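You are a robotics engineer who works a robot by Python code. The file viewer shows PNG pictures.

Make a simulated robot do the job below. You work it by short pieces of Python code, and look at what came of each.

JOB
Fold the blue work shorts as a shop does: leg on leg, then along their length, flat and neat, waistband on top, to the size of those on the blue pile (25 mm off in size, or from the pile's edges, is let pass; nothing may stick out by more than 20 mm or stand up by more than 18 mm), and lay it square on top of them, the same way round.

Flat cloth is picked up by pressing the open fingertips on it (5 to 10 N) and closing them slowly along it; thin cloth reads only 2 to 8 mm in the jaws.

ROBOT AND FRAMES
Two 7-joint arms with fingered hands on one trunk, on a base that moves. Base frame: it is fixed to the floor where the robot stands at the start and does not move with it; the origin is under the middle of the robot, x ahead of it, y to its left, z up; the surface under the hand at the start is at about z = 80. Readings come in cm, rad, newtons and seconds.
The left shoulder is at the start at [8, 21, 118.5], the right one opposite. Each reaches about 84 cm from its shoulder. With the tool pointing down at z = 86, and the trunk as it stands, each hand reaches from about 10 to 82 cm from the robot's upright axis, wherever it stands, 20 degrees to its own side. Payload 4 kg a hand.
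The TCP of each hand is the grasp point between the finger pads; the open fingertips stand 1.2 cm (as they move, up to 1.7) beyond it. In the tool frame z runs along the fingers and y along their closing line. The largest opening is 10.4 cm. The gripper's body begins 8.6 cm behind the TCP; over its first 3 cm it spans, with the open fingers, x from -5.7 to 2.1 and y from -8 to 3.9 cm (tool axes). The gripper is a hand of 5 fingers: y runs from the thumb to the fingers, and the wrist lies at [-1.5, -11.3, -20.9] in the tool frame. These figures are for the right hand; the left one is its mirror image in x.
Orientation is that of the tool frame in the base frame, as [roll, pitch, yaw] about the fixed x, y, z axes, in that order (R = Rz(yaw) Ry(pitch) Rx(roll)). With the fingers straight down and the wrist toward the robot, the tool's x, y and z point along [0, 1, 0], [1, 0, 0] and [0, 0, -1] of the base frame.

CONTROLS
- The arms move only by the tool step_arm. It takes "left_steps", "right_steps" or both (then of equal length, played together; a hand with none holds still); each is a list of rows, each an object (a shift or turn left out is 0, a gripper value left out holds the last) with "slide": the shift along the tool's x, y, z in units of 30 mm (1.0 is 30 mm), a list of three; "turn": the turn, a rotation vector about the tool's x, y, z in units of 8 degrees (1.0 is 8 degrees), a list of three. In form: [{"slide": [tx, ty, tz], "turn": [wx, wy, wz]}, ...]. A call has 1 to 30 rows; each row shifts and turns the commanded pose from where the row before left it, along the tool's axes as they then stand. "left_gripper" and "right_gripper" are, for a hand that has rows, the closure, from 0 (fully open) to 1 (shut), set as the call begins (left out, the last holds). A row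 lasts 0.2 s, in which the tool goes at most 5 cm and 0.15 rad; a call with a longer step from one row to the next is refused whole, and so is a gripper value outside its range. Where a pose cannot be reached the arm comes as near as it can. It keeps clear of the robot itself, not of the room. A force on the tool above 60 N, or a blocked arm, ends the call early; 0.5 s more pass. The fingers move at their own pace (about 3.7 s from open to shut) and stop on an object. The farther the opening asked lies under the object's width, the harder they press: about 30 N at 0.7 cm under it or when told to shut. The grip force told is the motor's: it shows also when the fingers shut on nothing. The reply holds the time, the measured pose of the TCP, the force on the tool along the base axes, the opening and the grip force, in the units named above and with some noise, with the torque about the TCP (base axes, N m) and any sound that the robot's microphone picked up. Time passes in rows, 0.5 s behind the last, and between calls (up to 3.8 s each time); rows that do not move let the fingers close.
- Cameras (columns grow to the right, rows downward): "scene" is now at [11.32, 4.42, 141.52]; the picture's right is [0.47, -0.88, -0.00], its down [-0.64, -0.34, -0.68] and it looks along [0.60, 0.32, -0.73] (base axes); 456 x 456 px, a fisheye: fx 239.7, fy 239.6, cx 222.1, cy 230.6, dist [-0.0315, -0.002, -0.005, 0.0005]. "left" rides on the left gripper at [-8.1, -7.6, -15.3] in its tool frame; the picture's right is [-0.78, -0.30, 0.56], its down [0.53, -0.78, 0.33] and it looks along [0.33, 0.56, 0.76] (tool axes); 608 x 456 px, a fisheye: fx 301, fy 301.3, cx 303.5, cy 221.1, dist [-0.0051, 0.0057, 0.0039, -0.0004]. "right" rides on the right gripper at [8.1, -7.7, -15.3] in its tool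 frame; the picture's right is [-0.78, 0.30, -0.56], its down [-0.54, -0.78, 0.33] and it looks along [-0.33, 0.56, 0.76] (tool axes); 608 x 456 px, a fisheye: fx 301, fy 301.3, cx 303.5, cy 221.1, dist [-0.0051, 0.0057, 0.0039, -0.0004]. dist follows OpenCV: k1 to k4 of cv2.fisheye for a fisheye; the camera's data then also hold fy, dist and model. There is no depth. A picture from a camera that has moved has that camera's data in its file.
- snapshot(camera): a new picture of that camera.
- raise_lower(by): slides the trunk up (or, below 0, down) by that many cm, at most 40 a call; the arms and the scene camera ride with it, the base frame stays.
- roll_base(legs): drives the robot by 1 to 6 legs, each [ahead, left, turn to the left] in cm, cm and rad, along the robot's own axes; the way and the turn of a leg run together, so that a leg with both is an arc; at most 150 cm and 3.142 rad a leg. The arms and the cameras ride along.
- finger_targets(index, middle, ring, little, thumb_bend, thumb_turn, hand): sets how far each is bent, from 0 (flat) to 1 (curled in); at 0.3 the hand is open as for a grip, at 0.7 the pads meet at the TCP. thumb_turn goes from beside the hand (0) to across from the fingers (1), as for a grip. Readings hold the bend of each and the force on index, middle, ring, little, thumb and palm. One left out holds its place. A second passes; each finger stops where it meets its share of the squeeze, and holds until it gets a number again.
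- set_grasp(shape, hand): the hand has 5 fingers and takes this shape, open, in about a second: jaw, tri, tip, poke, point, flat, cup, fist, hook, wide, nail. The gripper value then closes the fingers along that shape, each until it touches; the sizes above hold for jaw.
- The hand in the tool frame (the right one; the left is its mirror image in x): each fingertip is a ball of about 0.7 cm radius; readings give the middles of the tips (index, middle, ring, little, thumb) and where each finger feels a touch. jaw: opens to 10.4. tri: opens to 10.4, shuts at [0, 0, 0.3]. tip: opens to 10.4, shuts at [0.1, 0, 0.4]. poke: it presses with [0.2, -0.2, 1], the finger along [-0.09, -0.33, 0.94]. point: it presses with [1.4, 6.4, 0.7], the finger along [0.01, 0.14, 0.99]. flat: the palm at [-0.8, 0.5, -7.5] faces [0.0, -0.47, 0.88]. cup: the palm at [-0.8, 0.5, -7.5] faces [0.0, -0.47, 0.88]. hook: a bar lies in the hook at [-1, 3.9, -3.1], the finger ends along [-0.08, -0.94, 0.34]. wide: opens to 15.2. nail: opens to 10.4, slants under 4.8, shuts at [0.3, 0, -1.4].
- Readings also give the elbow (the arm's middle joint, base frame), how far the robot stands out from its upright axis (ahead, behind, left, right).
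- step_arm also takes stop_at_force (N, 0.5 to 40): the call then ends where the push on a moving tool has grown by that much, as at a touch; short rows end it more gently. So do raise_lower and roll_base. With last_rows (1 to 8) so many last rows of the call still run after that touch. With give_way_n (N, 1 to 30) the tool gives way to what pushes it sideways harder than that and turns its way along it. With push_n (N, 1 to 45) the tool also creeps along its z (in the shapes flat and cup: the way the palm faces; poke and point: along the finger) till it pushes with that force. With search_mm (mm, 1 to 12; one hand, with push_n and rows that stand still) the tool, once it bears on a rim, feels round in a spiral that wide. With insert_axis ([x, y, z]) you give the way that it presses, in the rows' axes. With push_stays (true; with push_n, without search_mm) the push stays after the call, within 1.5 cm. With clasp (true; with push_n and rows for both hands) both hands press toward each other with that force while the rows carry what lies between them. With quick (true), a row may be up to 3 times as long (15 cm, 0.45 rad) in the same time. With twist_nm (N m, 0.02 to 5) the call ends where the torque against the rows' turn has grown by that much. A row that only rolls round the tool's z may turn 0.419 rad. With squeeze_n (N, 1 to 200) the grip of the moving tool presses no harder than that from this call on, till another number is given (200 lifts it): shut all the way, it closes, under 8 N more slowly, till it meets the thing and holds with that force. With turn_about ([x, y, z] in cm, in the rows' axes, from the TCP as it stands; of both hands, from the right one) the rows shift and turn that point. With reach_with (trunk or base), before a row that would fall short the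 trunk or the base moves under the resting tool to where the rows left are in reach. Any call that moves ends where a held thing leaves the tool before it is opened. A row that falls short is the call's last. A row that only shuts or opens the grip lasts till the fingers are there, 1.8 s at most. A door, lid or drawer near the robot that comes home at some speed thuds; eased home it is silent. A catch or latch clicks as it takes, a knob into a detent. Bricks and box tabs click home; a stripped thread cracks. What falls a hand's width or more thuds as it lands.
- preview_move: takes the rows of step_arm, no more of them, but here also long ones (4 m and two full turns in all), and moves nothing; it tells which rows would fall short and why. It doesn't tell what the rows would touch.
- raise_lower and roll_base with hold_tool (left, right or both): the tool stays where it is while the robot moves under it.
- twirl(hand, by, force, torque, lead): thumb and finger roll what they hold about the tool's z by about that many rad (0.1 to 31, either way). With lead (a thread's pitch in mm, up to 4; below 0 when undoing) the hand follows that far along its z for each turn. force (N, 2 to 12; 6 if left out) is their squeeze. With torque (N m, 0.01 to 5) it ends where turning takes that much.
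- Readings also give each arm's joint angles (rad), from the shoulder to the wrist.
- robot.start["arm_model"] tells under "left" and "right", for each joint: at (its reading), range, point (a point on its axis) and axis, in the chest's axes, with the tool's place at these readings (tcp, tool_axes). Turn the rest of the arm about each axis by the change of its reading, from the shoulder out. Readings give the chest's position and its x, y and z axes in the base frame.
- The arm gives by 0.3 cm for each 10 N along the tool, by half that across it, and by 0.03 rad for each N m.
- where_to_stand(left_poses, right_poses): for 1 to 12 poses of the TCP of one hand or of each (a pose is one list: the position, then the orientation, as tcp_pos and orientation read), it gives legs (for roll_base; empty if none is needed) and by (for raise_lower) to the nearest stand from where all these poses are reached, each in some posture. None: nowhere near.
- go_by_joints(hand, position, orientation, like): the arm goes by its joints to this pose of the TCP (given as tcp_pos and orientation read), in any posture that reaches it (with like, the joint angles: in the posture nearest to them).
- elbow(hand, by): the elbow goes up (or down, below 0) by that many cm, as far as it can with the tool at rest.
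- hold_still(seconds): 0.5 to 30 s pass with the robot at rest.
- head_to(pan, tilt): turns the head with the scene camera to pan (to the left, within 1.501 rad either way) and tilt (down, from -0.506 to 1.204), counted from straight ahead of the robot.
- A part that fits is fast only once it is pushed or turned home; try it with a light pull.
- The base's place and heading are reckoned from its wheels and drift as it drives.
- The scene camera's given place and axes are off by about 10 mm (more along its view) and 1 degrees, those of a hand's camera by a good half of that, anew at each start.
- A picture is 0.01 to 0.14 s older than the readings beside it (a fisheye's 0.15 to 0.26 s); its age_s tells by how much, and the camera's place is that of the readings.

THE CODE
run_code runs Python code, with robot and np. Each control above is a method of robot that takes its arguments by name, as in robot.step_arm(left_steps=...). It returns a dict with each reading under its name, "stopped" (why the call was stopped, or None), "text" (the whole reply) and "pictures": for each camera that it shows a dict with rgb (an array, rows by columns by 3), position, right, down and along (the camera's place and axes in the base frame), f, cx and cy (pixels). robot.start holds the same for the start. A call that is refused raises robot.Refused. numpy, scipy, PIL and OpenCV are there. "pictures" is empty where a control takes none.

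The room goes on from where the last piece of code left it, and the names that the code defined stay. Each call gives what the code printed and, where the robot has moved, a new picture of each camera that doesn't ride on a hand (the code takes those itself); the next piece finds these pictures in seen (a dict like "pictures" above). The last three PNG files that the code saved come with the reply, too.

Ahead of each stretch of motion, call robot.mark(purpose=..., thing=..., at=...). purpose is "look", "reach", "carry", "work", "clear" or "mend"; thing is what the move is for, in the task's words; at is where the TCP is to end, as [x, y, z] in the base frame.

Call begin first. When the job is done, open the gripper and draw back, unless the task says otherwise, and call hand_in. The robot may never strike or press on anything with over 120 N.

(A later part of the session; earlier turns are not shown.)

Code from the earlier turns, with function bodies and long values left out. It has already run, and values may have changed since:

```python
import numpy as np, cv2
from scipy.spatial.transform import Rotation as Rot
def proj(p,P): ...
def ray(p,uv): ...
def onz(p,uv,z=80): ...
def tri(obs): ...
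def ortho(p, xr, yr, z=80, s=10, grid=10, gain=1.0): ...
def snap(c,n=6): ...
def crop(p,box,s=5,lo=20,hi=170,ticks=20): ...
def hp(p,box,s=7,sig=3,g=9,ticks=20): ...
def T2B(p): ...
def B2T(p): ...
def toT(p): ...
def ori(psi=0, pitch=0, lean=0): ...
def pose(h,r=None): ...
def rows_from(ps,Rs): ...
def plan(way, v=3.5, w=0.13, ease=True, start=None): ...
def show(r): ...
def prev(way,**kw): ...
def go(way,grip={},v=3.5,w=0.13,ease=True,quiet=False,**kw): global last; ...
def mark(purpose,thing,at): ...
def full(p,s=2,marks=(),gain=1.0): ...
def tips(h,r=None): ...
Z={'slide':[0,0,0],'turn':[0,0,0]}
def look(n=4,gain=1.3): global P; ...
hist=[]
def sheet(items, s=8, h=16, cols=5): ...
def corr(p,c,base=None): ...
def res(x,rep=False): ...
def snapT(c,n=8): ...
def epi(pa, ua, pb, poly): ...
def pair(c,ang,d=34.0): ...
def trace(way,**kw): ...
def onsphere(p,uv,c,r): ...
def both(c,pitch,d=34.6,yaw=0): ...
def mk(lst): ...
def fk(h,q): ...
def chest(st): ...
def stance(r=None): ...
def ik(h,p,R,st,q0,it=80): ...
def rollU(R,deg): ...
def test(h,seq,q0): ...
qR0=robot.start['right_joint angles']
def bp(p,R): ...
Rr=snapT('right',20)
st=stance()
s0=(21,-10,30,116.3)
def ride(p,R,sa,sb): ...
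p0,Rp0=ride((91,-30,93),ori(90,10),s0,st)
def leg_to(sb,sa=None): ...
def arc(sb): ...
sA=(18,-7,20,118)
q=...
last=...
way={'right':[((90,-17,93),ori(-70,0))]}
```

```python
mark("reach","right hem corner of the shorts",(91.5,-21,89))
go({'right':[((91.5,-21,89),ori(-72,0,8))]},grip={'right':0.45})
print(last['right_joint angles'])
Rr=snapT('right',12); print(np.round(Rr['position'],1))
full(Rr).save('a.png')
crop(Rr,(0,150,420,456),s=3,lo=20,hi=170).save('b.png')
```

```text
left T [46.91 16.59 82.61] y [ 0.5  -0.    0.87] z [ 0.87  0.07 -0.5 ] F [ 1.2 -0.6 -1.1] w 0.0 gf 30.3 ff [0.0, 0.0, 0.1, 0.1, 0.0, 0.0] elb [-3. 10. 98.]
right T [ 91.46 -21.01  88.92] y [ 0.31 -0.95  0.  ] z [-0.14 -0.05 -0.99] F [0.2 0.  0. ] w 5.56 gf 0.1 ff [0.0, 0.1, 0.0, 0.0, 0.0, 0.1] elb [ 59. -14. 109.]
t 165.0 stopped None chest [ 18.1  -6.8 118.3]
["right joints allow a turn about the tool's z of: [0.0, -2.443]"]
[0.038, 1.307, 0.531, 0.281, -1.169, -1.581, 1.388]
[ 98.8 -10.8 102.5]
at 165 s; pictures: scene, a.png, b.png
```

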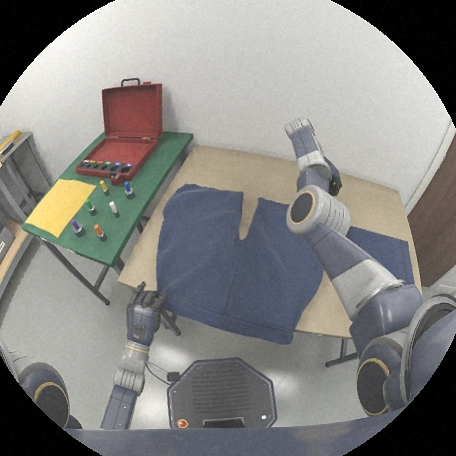

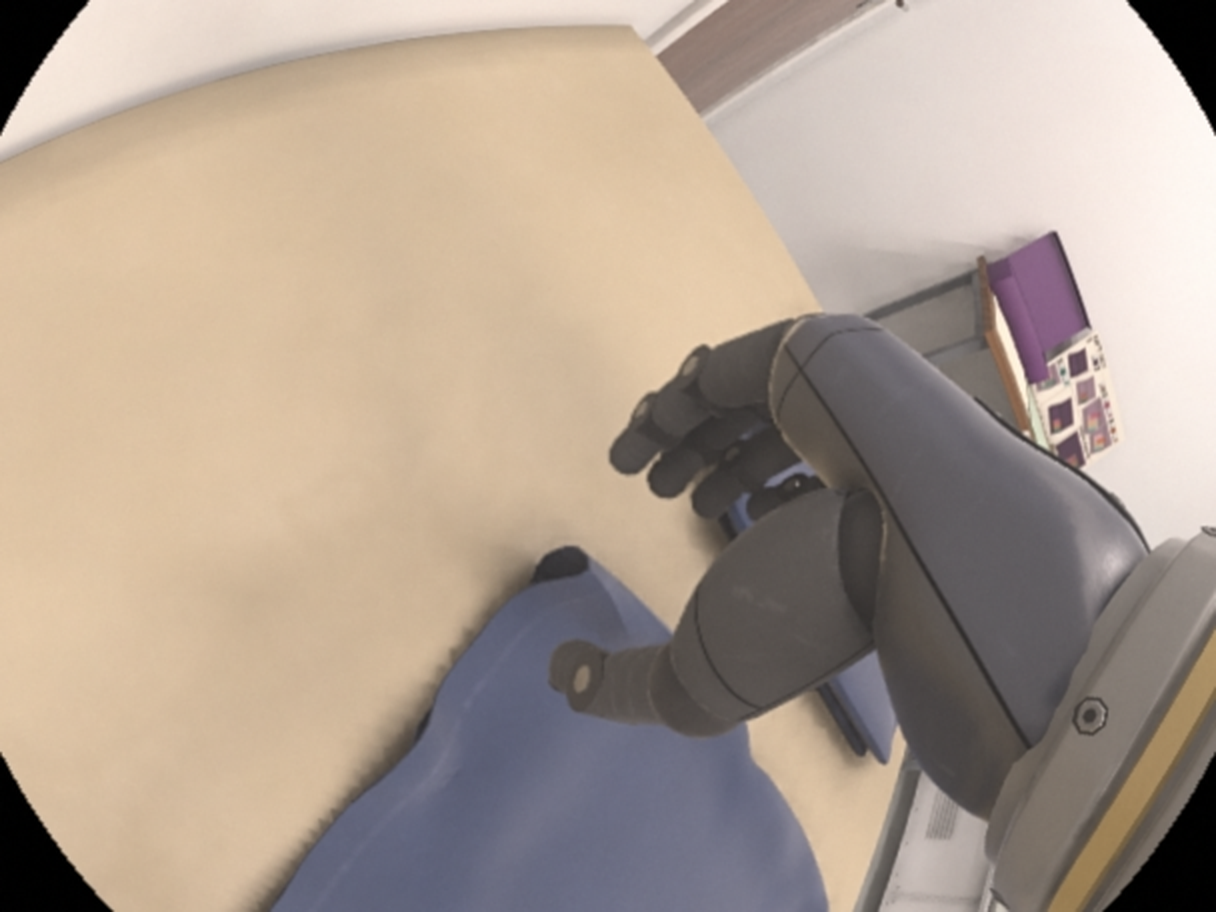

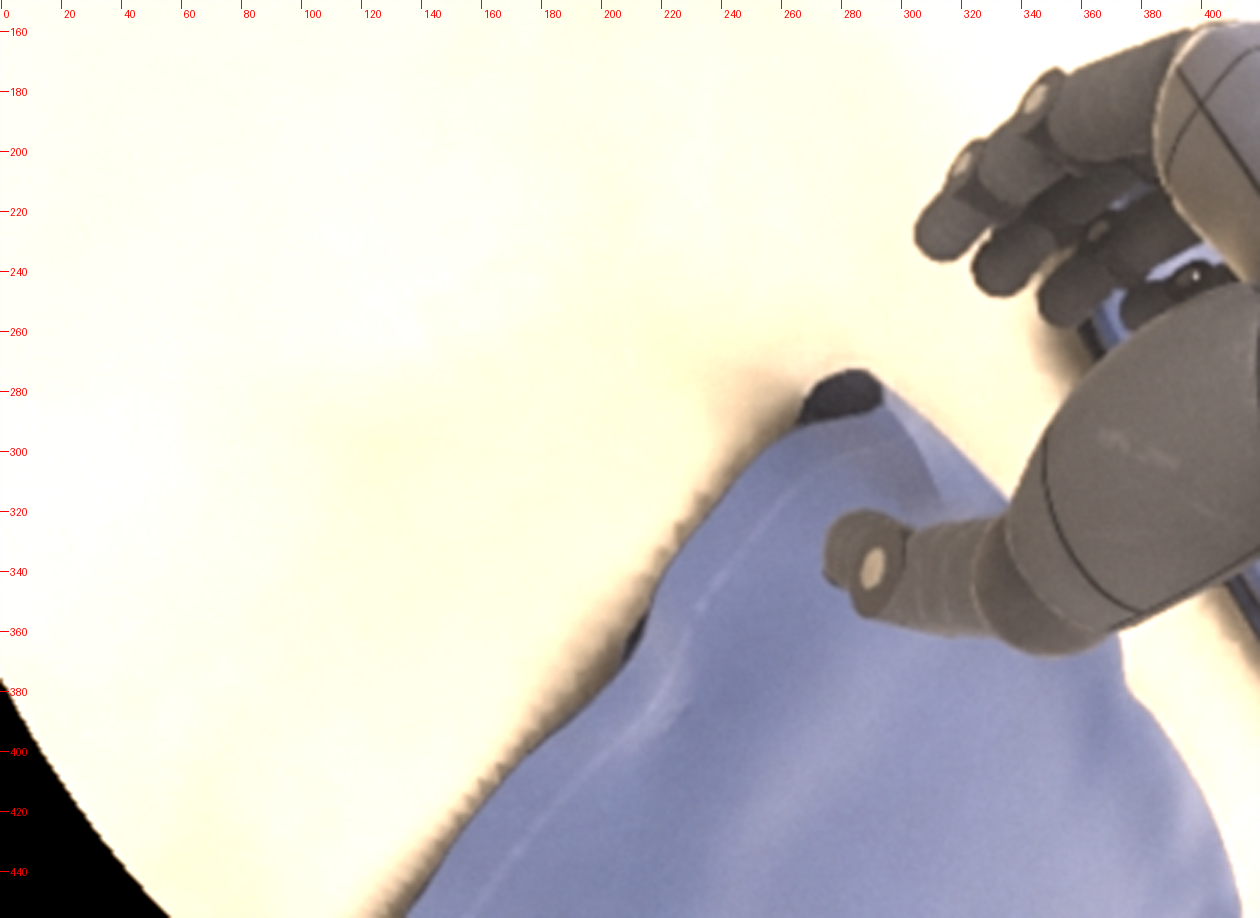

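```python
Rprev=hist[-1][0]['right']
for a,b in [((294,231),(290,277)),((290,228),(293,283))]: print(tri([(Rprev,a),(Rr,b)]))
print(tri([(Rprev,(217,333)),(Rr,(375,379))]))
for uv in [(268,290),(285,272),(294,283),(335,315),(250,305),(205,368)]: print(uv,[np.round(onz(Rr,uv,z),1).tolist() for z in (81,82.5,84)])
```

```text
(array([ 89.96758723, -23.76842487,  84.01215134]), [array([-0.3, -0.1]), array([ 0.3, -0.5])])
(array([ 89.57431339, -23.17781216,  84.33532762]), [array([1. , 0.3]), array([-1. ,  1.6])])
(array([ 71.54937748, -25.56974756,  81.30437429]), [array([-0.4, -0.2]), array([ 0.2, -0.4])])
(268, 290) [[89.5, -23.1, 81.0], [90.1, -22.3, 82.5], [90.8, -21.4, 84.0]]
(285, 272) [[89.2, -25.7, 81.0], [89.9, -24.7, 82.5], [90.6, -23.6, 84.0]]
(294, 283) [[87.8, -25.7, 81.0], [88.6, -24.7, 82.5], [89.3, -23.7, 84.0]]
(335, 315) [[81.7, -27.2, 81.0], [82.9, -26.0, 82.5], [84.1, -24.9, 84.0]]
(250, 305) [[89.9, -20.8, 81.0], [90.5, -20.1, 82.5], [91.1, -19.4, 84.0]]
(205, 368) [[89.4, -14.4, 81.0], [90.1, -14.1, 82.5], [90.8, -13.9, 84.0]]
at 165 s; pictures: none, as the robot has not moved
```

```python
mark("reach","right hem corner of the shorts",(88.3,-23.7,82.9))
go({'right':[((88.8,-23.5,85.5),ori(-84,0,2)),((88.3,-23.7,82.9),ori(-86,0,0))]},v=2,quiet=True)
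last=robot.step_arm(right_steps=[Z]*7,right_gripper=1.0); show(last)
crop(snapT('right',2),(100,150,460,456),s=3,lo=20,hi=170).save('a.png')
way={'right':[((88.4,-25.5,84),ori(-86,-14,0)),((88.2,-27.8,82.8),ori(-86,-32,0))]}
prev(way,v=1,w=0.08)
```

```text
left T [46.92 16.58 82.6 ] y [ 0.5  -0.    0.87] z [ 0.87  0.07 -0.5 ] F [ 1.1 -0.7 -1.1] w 0.0 gf 30.0 ff [0.0, 0.0, 0.1, 0.1, 0.0, 0.1] elb [-3. 10. 97.]
right T [ 88.34 -23.71  82.91] y [ 0.07 -1.   -0.  ] z [ 0.  0. -1.] F [-0.1  0.4  0.4] w 0.0 gf 30.4 ff [0.1, 0.0, 0.0, 0.1, 0.0, 0.0] elb [ 56. -13. 102.]
t 170.9 stopped None chest [ 18.1  -6.8 118.3]
["right joints allow a turn about the tool's z of: [0.349, -2.967]"]
8 rows: every row is in reach
right fingertips at the last pose, as now bent (base frame): [[92.7, 7.6, 82.4], [91.1, 6.8, 82.3], [89.7, 6.1, 82.8], [88.7, 4.6, 83.9], [91.7, 7.9, 83.0]]
at 171 s; pictures: scene, a.png
```

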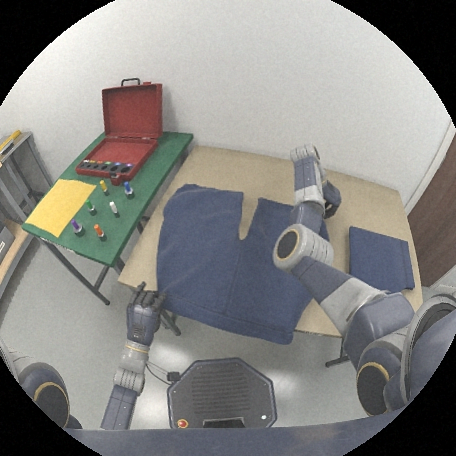

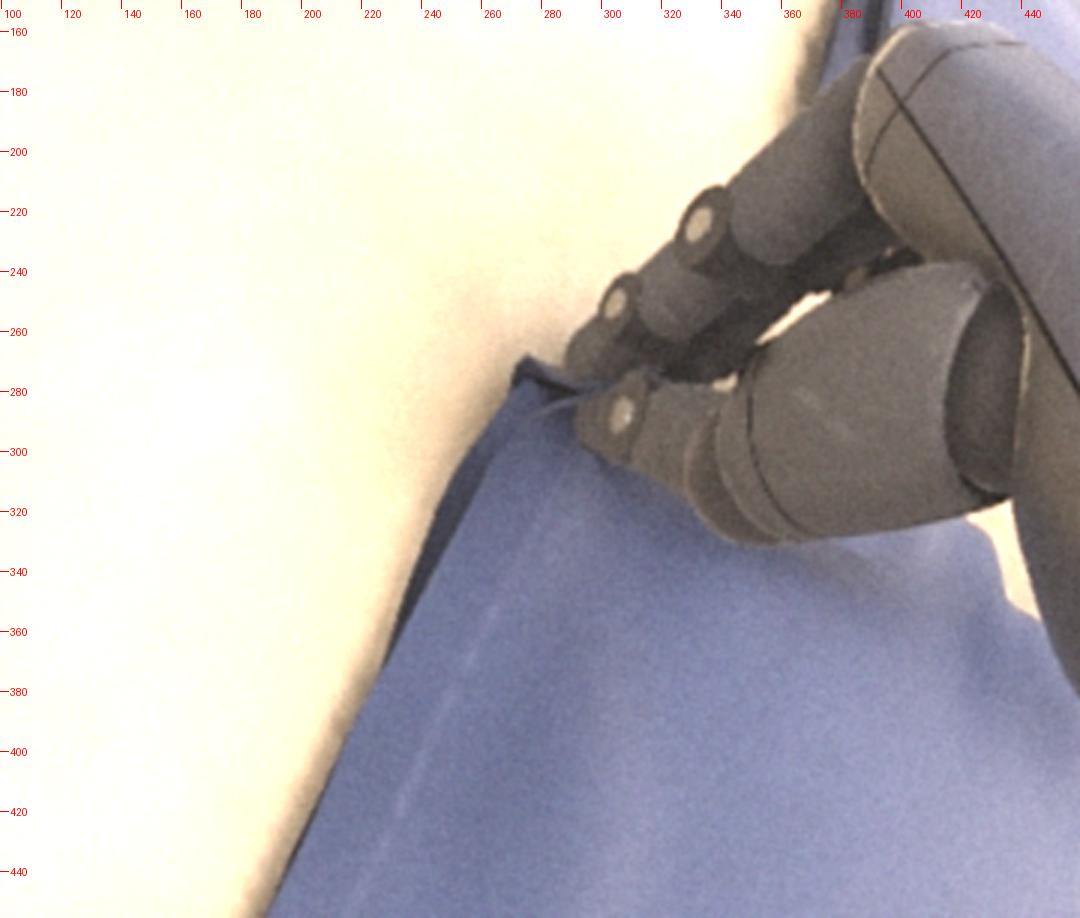

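```python
mark("work","right hem corner of the shorts",(88.2,-27.5,82.6))
go({'right':[((88.4,-25.5,83.8),ori(-86,-14,0)),((88.2,-27.5,82.6),ori(-86,-32,0))]},v=1,w=0.08)
crop(snapT('right',2),(100,150,460,456),s=3,lo=20,hi=170).save('a.png')
ortho(snapT('scene',6),(38,105),(-45,40),z=80.7,s=12,gain=1.6).save('b.png')
```

```text
left T [46.93 16.56 82.61] y [ 0.5  -0.    0.87] z [ 0.87  0.07 -0.5 ] F [ 1.2 -0.6 -1.1] w 0.0 gf 30.1 ff [0.1, 0.0, 0.0, 0.0, 0.0, 0.0] elb [-3. 10. 97.]
right T [ 88.21 -27.5   82.74] y [ 0.05 -0.85 -0.53] z [-0.04  0.53 -0.85] F [-0.6  0.9  0.9] w 0.0 gf 29.9 ff [0.0, 0.0, 0.1, 0.0, 0.0, 0.0] elb [ 59. -18. 104.]
t 173.0 stopped None chest [ 18.1  -6.8 118.3]
["right joints allow a turn about the tool's z of: [0.349, -2.269]"]
at 173 s; pictures: scene, a.png, b.png
```

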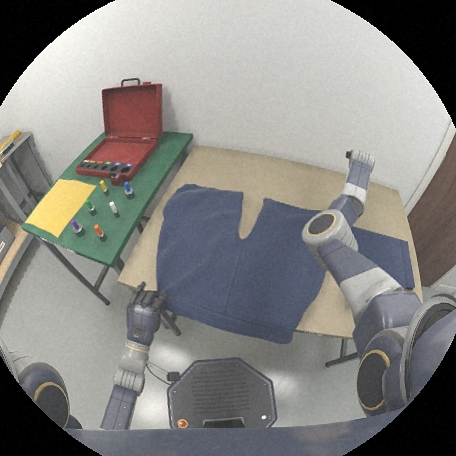

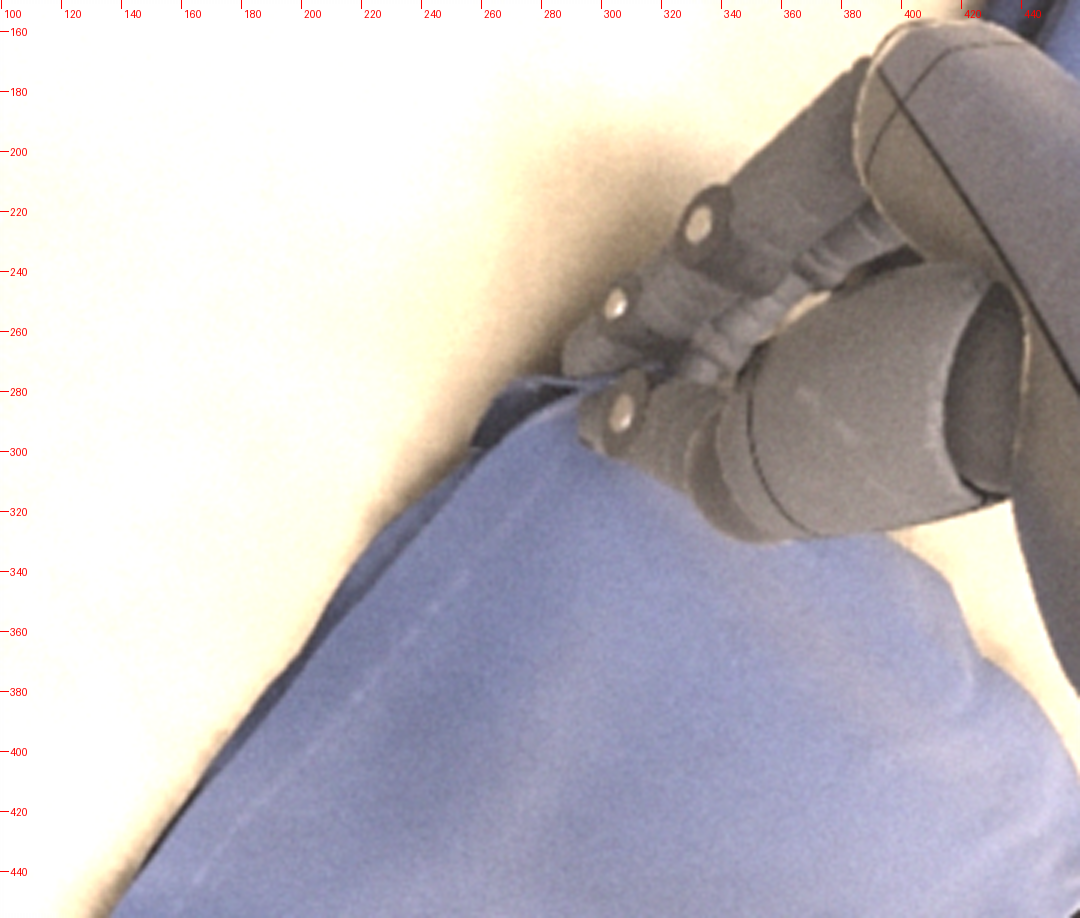

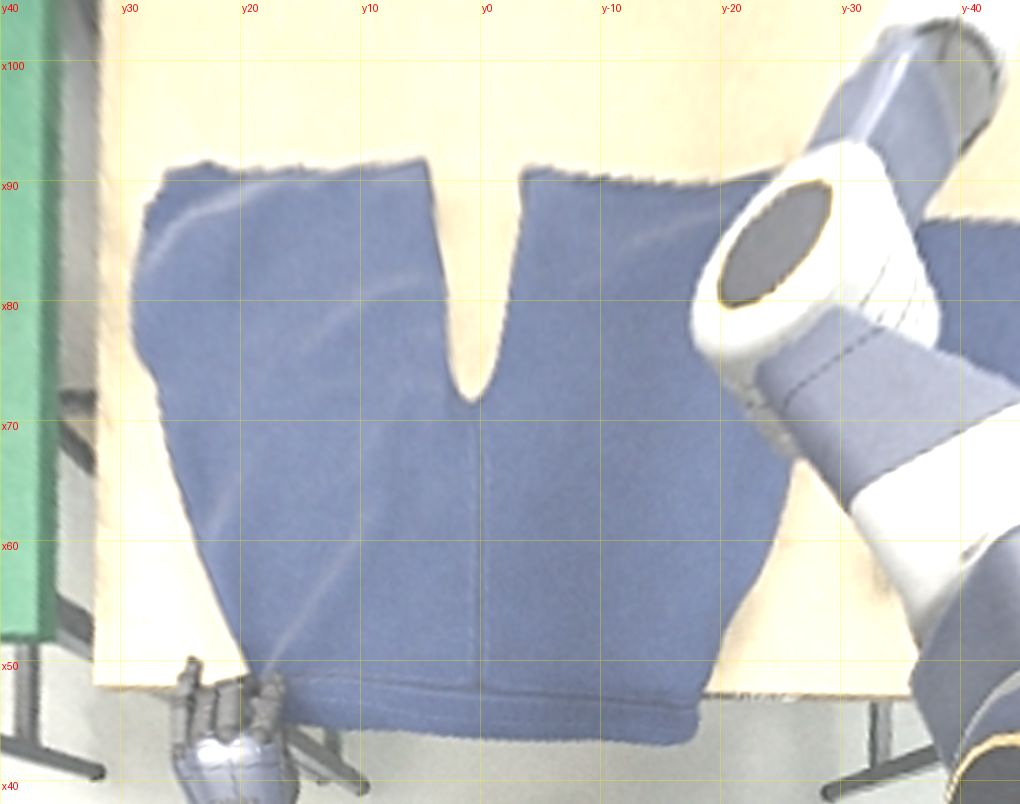

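```python
mark("clear","right hem corner of the shorts",(88,-29.5,88))
last=robot.step_arm(right_steps=[Z]*3,right_gripper=0.72)
go({'right':[((88,-30,86.5),ori(-84,-28)),((88,-27,92),ori(-60,-10))]},v=2.5,quiet=True)
Rr=snapT('right',4); full(Rr).save('a.png')
mark("reach","left hem corner of the shorts",(87,-13,93))
go({'right':[((87,-13,93),ori(45,0))]},v=3,w=0.14)
print(last['right_joint angles'])
Rr=snapT('right',8); full(Rr).save('c.png')
ortho(snapT('scene',6),(38,105),(-45,40),z=80.7,s=12,gain=1.6).save('b.png')
```

```text
left T [46.92 16.58 82.6 ] y [ 0.5  -0.    0.87] z [ 0.87  0.07 -0.5 ] F [ 1.3 -0.6 -1.2] w 0.0 gf 29.8 ff [0.1, 0.1, 0.0, 0.1, 0.0, 0.1] elb [-3. 10. 97.]
right T [ 86.96 -13.03  93.  ] y [ 0.7   0.71 -0.  ] z [-0. -0. -1.] F [-0.2  0.4 -0.6] w 2.83 gf 0.0 ff [0.1, 0.0, 0.0, 0.0, 0.1, 0.1] elb [ 54. -15. 100.]
t 179.7 stopped None chest [ 18.1  -6.8 118.3]
["right joints allow a turn about the tool's z of: [2.618, -1.047]"]
[0.003, 0.962, 0.579, 1.189, 0.026, -1.63, -0.897]
at 180 s; pictures: scene, a.png, c.png, b.png
```

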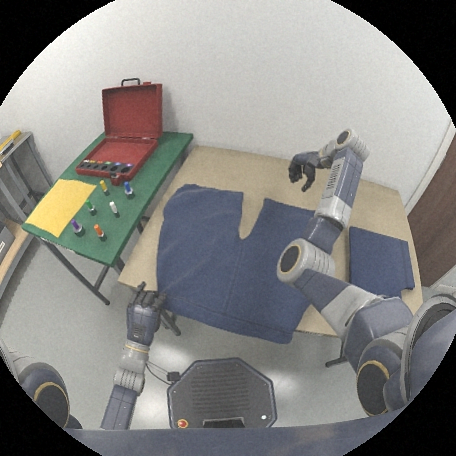

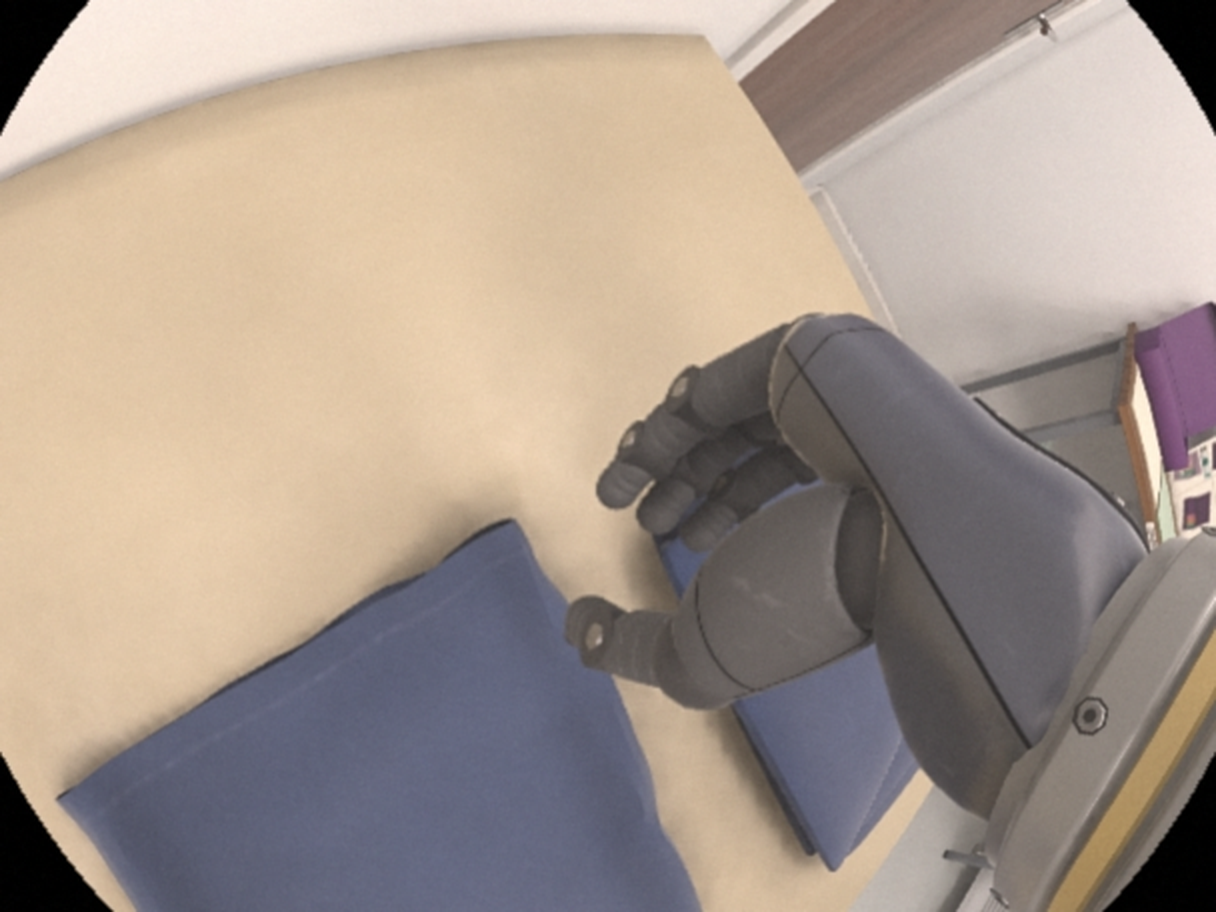

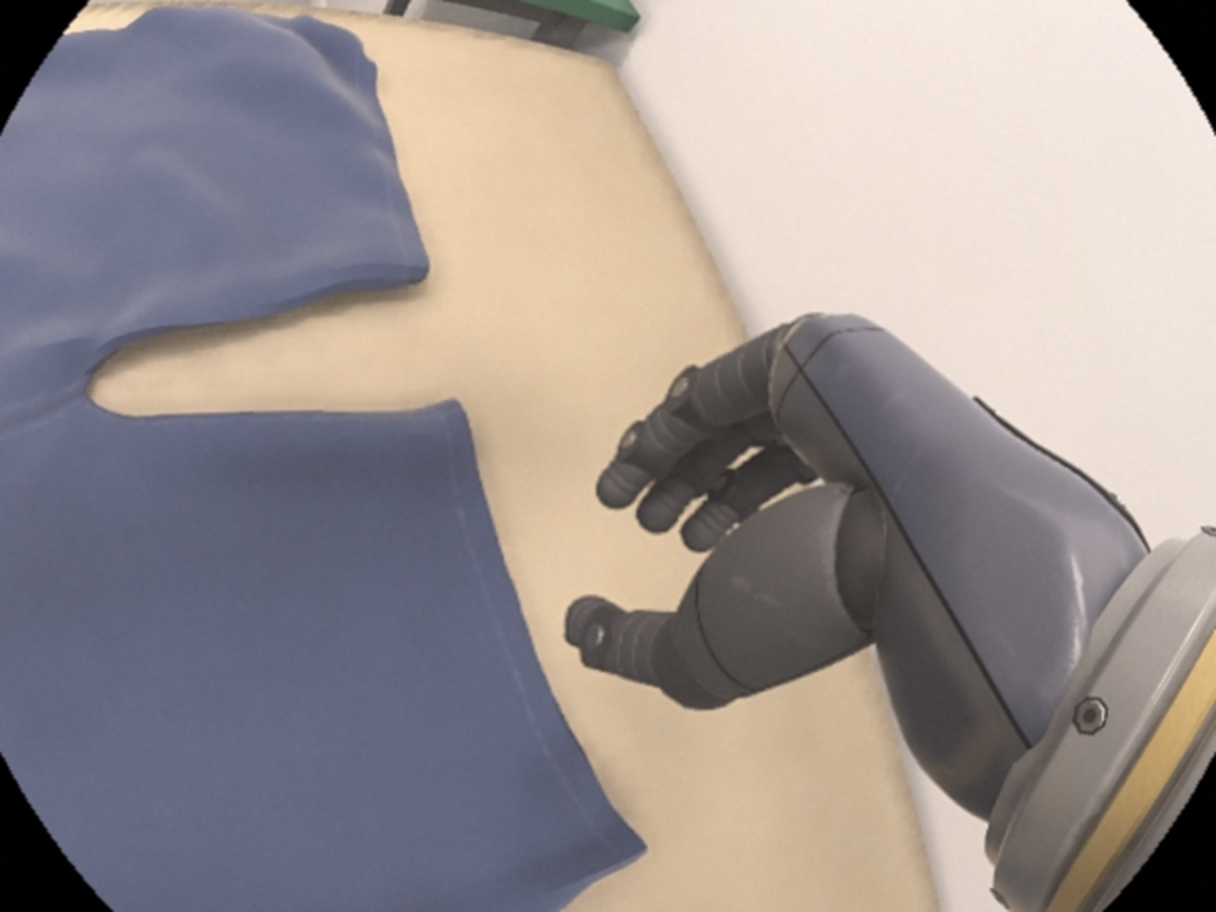

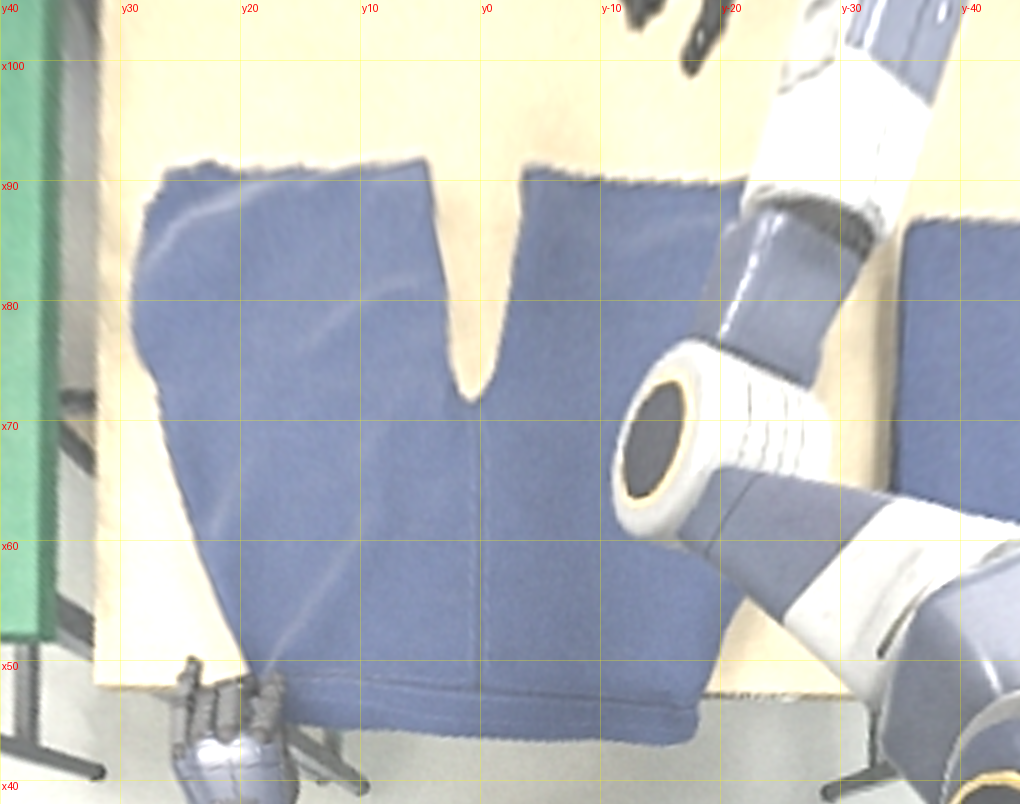

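```python
R_a=Rr
print('right outer corner',[np.round(onz(Rr,(323,424.5),z),1) for z in (81,82,83)])
print('right inner corner',np.round(onz(Rr,(230,201),81),1),'left inner',np.round(onz(Rr,(214,135),81.2),1),'crotch',np.round(onz(Rr,(44,196),80.8),1))
s1=(24,-10,52,118.3)
test('left',[(pose('left')[0],pose('left')[1],s1)],last['left_joint angles'])
test('right',[((88,22,90),ori(77,0),s1),((88.5,25,81.5),ori(80,0),s1)],last['right_joint angles'])
mark("reach","left hem corner of the shorts",(85,21,93))
last=robot.roll_base(legs=[arc(s1)],hold_tool='left'); show(last)
print(np.round(stance(),1),last['left_joint angles'])
last=robot.head_to(pan=-0.8,tilt=0.95)
look(8)
```

```text
right outer corner [array([ 91.1, -29.5,  81. ]), array([ 90.6, -28.9,  82. ]), array([ 90. , -28.2,  83. ])]
right inner corner [90.  -3.3 81. ] left inner [90.3  4.8 81.2] crotch [71.5  0.4 80.8]
left [47. 17. 83.] (24, -10, 52, 118.3) err 0.0 0.00 q [-0.6 -0.5  0.2  1.7 -0.6  0.6  0.6] elb [-3.  4. 93.] wr(rob) [ 20.  17. -35.] cam(rob) [ 18.   6. -35.]
right [88 22 90] (24, -10, 52, 118.3) err 0.0 0.00 q [ 0.1  1.   0.6  1.   0.1 -1.5 -0.9] elb [ 60.   2. 100.] wr(rob) [ 55. -37.  -7.] cam(rob) [ 54. -27. -13.]
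right [88. 25. 82.] (24, -10, 52, 118.3) err 0.0 0.00 q [ 0.1  1.   0.5  0.7  0.1 -1.2 -1. ] elb [ 61.   1. 100.] wr(rob) [ 58. -36. -16.] cam(rob) [ 57. -26. -22.]
left T [46.77 16.75 82.6 ] y [ 0.5  -0.    0.87] z [ 0.86  0.08 -0.5 ] F [ 1.2  1.1 -0.1] w 0.0 gf 30.0 ff [0.0, 0.0, 0.0, 0.0, 0.0, 0.0] elb [-3.  4. 93.]
right T [85.59 21.54 93.03] y [ 0.22  0.98 -0.  ] z [-0. -0. -1.] F [ 0.6 -0.2  0.9] w 2.83 gf 0.1 ff [0.0, 0.0, 0.1, 0.1, 0.1, 0.0] elb [ 59.   3. 100.]
t 184.7 stopped None chest [ 24.   -9.9 118.3]
[ 24.   -9.9  52.4 118.3] [-0.635, -0.489, 0.15, 1.665, -0.588, 0.634, 0.571]
at 186 s; pictures: scene, a.png, b.png, c.png
```

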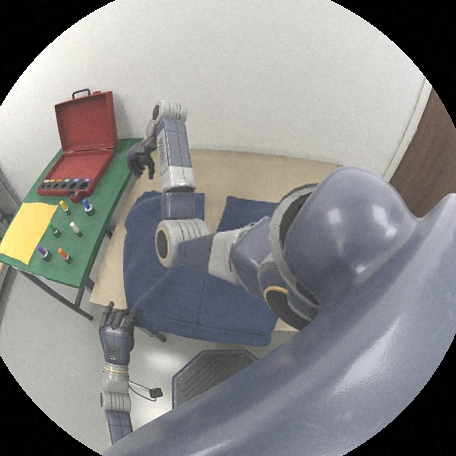

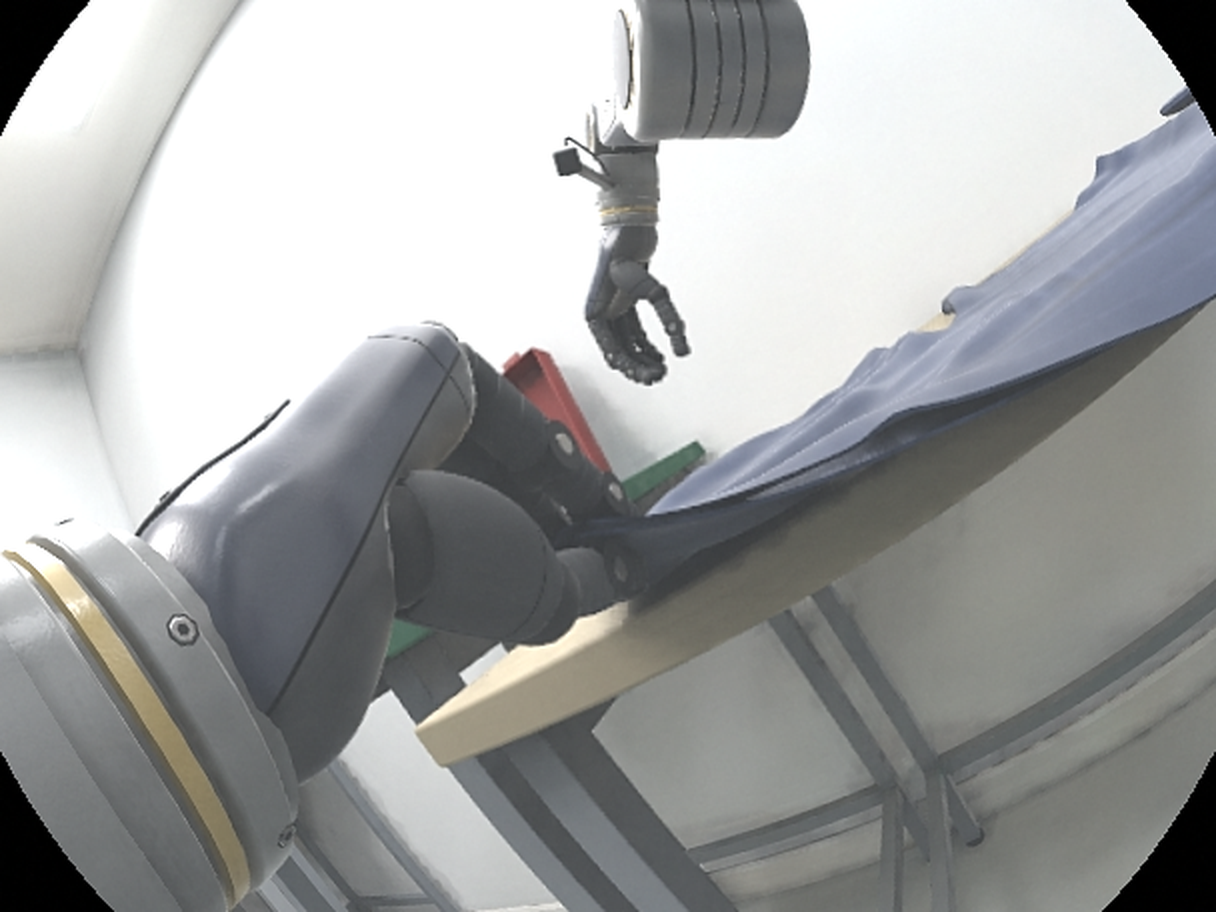

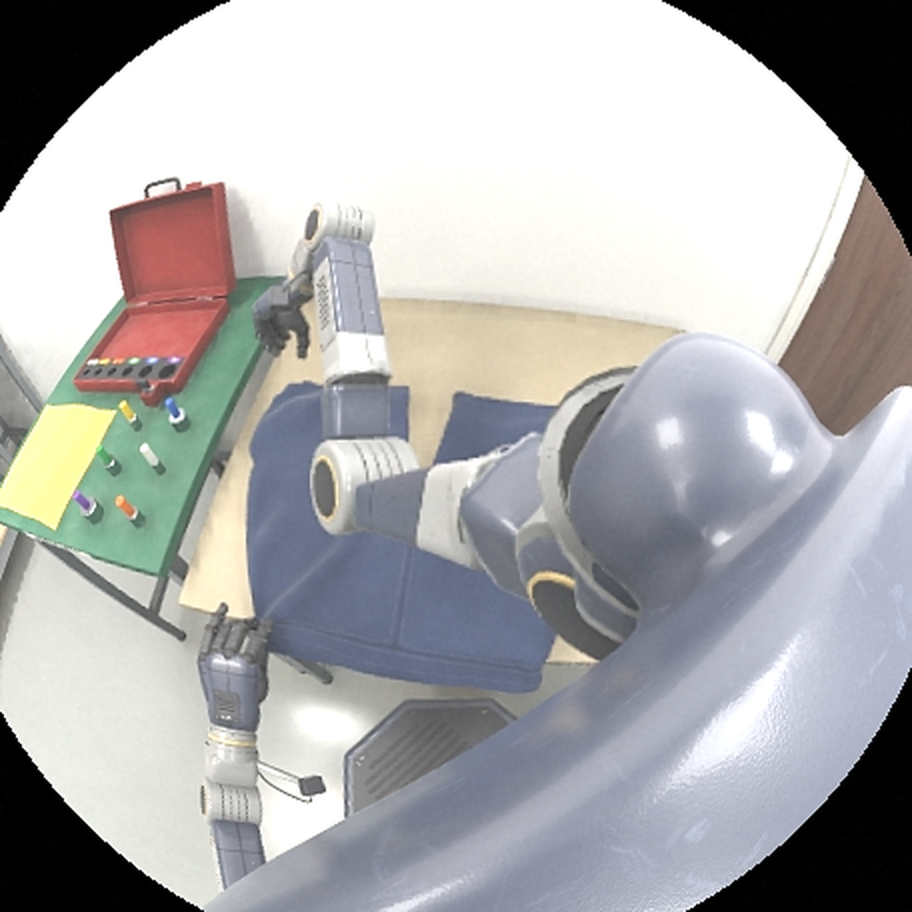

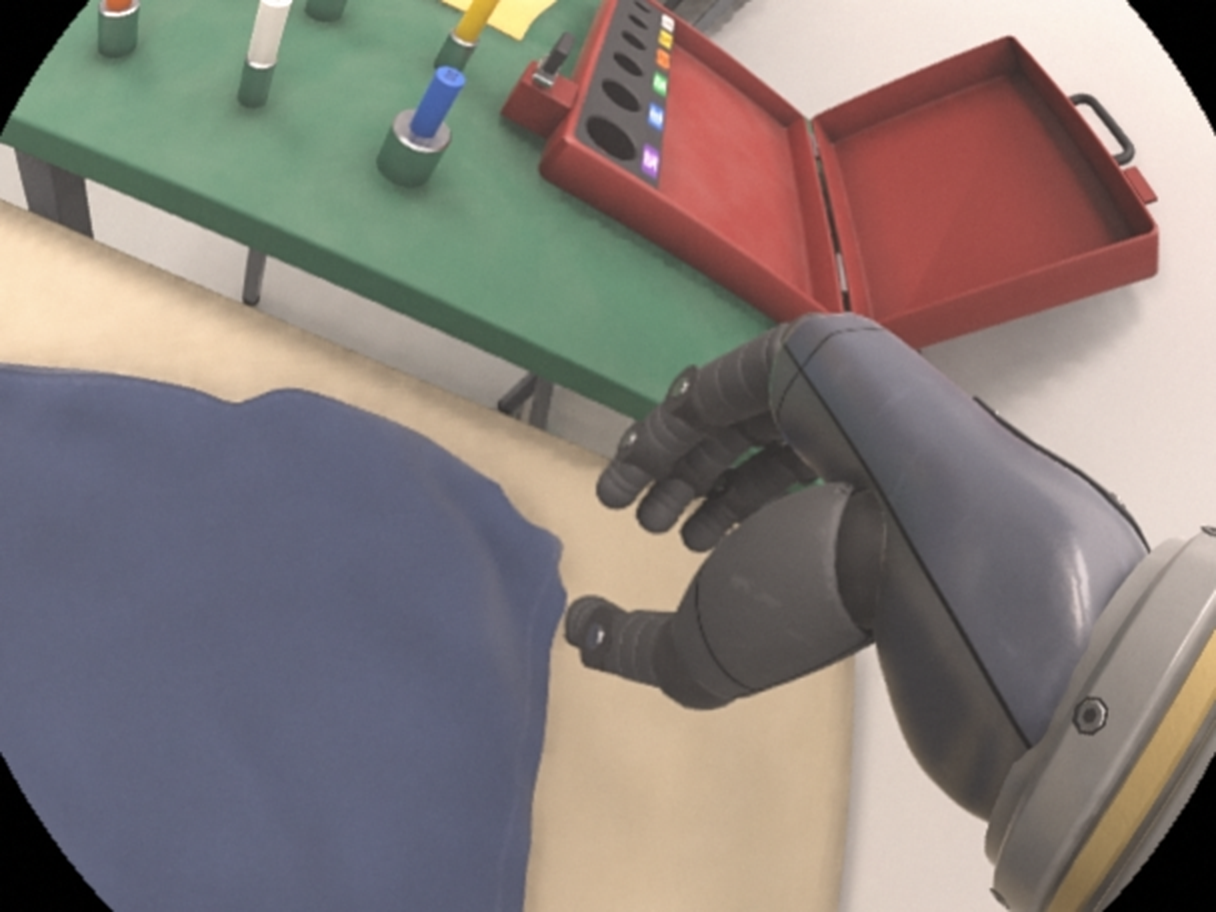

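```python
Rr=snapT('right',20); R_b=Rr
crop(Rr,(160,170,310,350),s=6,lo=70,hi=140).save('a.png')
crop(R_a,(80,0,220,100),s=8,lo=70,hi=150).save('b.png')
ortho(Rr,(70,98),(10,36),z=81.5,s=30,grid=2,gain=1.6).save('c.png')
```

```text
at 186 s; pictures: a.png, b.png, c.png
```

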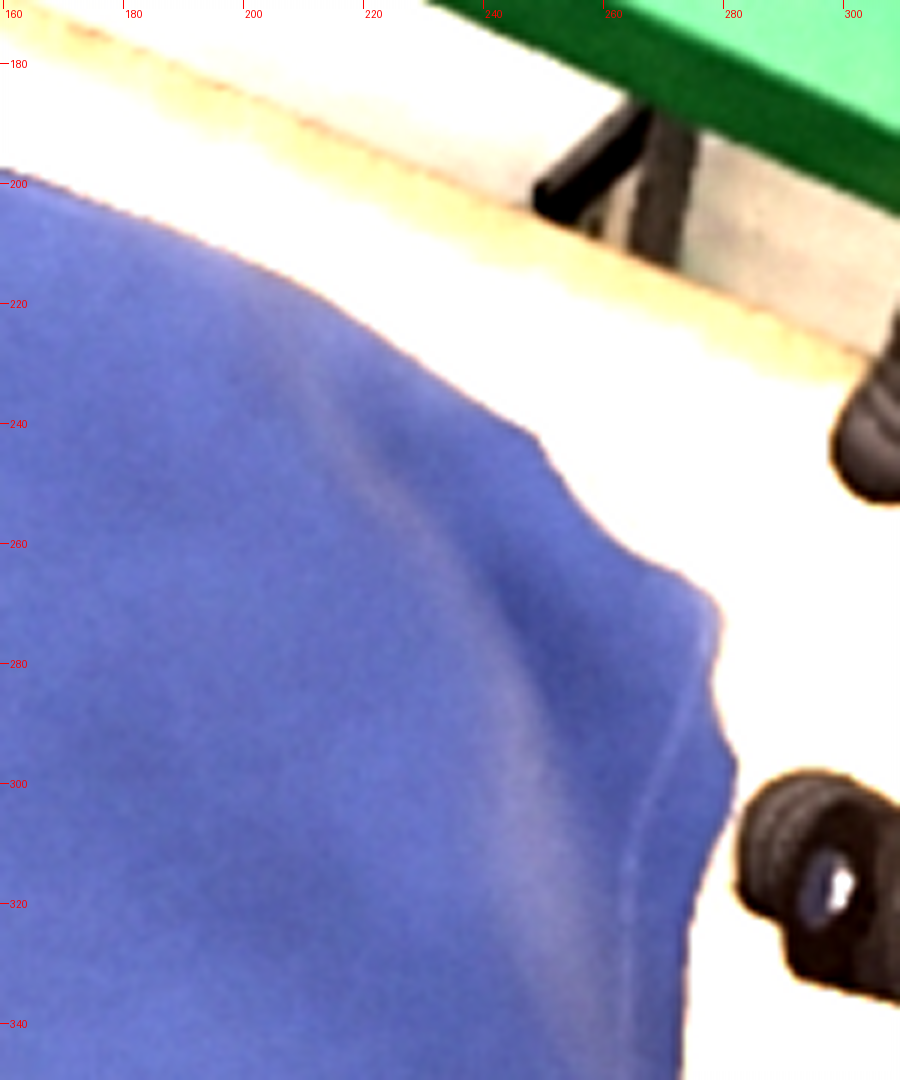

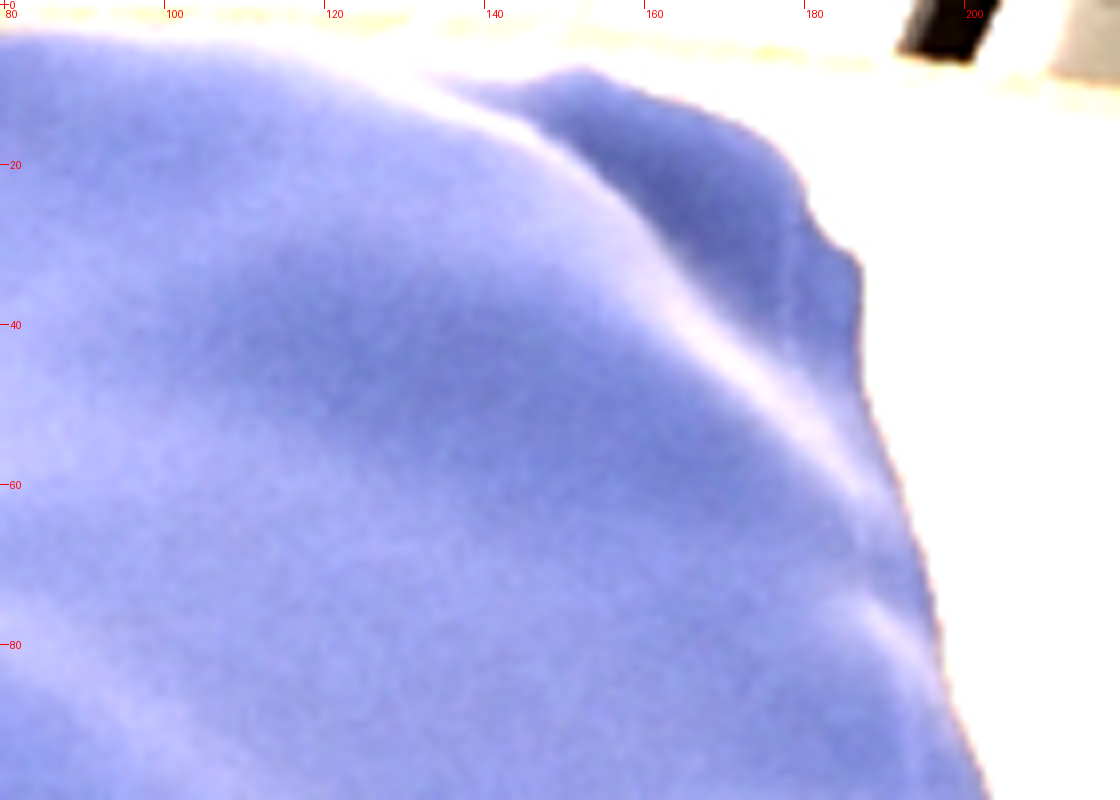

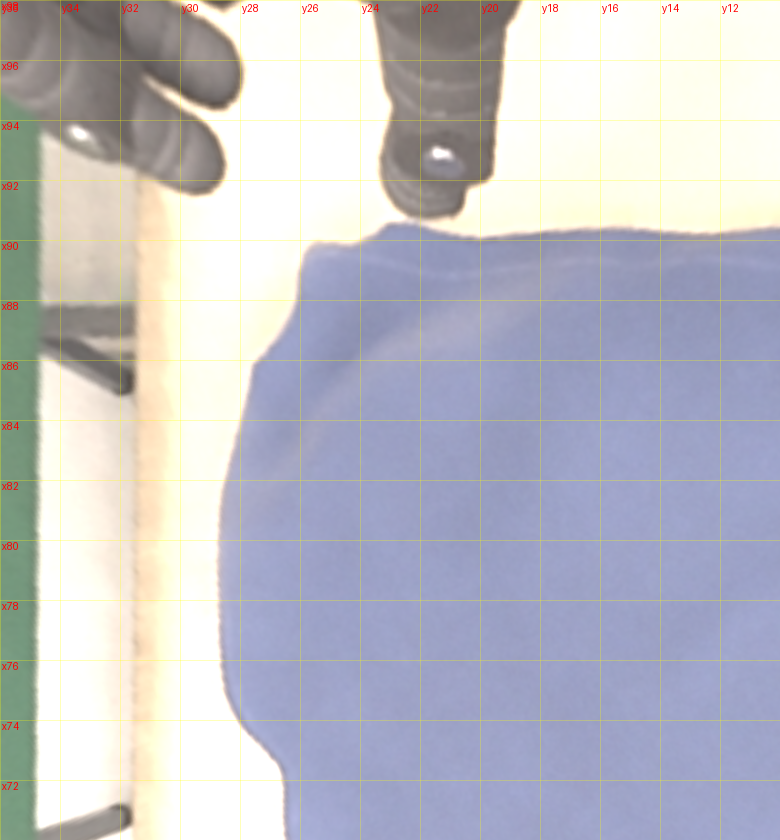

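```python
for a,b in [((152,8),(248,242)),((177,19),(279,272)),((187,32),(282,297))]: print(tri([(R_a,a),(R_b,b)]))
edge=[(80,3),(100,4),(115,6),(133,9),(145,10),(152,8)]
for u in [(160,197),(190,208),(215,219),(232,232)]: print(u,epi(R_b,u,R_a,edge))
print(tri([(R_a,(178,43)),(R_b,(264,312))]))
ridge=[(120,7),(145,17),(160,32),(175,48),(188,62)]
for u in [(215,245),(238,275),(250,310)]: print('ridge',u,epi(R_b,u,R_a,ridge))
```

```text
(array([85.03287968, 26.98717711, 82.63940594]), [array([ 1.9, -0.4]), array([-2.8, -0.6])])
(array([88.83048012, 25.10660156, 82.41573228]), [array([ 2.5, -0.7]), array([-3.8, -0.5])])
(array([90.14303465, 22.92301795, 81.70399222]), [array([ 1.4, -0.4]), array([-2. , -0.3])])
(160, 197) (np.float64(0.1), array([76. , 28.5, 81.9]), array([91.8,  3.6]))
(190, 208) (np.float64(0.1), array([79.2, 28.8, 81.4]), array([112.7,   5.7]))
(215, 219) (np.float64(0.0), array([82. , 28.9, 80.9]), array([130.7,   8.6]))
(232, 232) (np.float64(0.1), array([83.9, 28. , 81.4]), array([144.1,   9.9]))
(array([88.80309615, 21.13623228, 80.90609506]), [array([ 1.4, -0.4]), array([-2. , -0.3])])
ridge (215, 245) (np.float64(0.30000000000000004), array([82.3, 25.8, 82.2]), array([135.4,  13.2]))
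ridge (238, 275) (np.float64(0.0), array([85.5, 24. , 81.1]), array([155.8,  27.8]))
ridge (250, 310) (np.float64(0.0), array([87.6, 21. , 80.7]), array([170.8,  43.5]))
at 186 s; pictures: none, as the robot has not moved
```

```python
G=(84.6,26.2,81.6)
mark("reach","left side seam of the shorts",G)
go({'right':[((84.6,26.2,86),ori(80,0)),(G,ori(80,0))]},v=2,grip={'right':0.56})
crop(snapT('right',2),(160,150,460,400),s=4,lo=40,hi=170).save('a.png')
last=robot.step_arm(right_steps=[Z]*7,right_gripper=1.0); show(last); print(last['right_fingertips'])
crop(snapT('right',2),(160,150,460,400),s=4,lo=40,hi=170).save('b.png')
```

```text
left T [46.76 16.76 82.59] y [ 0.5  -0.    0.87] z [ 0.86  0.08 -0.5 ] F [1.3 1.1 0. ] w 0.0 gf 29.9 ff [0.0, 0.1, 0.0, 0.0, 0.0, 0.0] elb [-3.  4. 93.]
right T [84.63 26.15 81.59] y [0.17 0.98 0.  ] z [-0.  0. -1.] F [-0.7  1.   2.2] w 4.48 gf 0.0 ff [0.0, 0.1, 0.1, 0.0, 0.0, 0.1] elb [57.  2. 98.]
t 188.4 stopped None chest [ 24.   -9.9 118.3]
["right joints allow a turn about the tool's z of: [2.094, -0.698]"]
left T [46.75 16.76 82.6 ] y [ 0.5  -0.    0.87] z [ 0.86  0.08 -0.5 ] F [ 1.4  1.3 -0.2] w 0.0 gf 30.1 ff [0.0, 0.1, 0.0, 0.0, 0.0, 0.1] elb [-3.  4. 93.]
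right T [84.6  26.22 81.75] y [0.17 0.98 0.  ] z [ 0.  0. -1.] F [-1.2  0.8  4.7] w 0.0 gf 30.1 ff [0.1, 0.0, 0.0, 0.1, 0.1, 0.1] elb [57.  2. 98.]
t 192.1 stopped None chest [ 23.9  -9.9 118.3]
["right joints allow a turn about the tool's z of: [2.094, -0.698]"]
[[0.76, 0.44, 0.51], [-1.0, 0.3, 0.41], [-2.84, 0.01, 0.01], [-4.39, 0.22, -1.19], [0.01, -0.95, 0.39]]
at 192 s; pictures: scene, a.png, b.png
```

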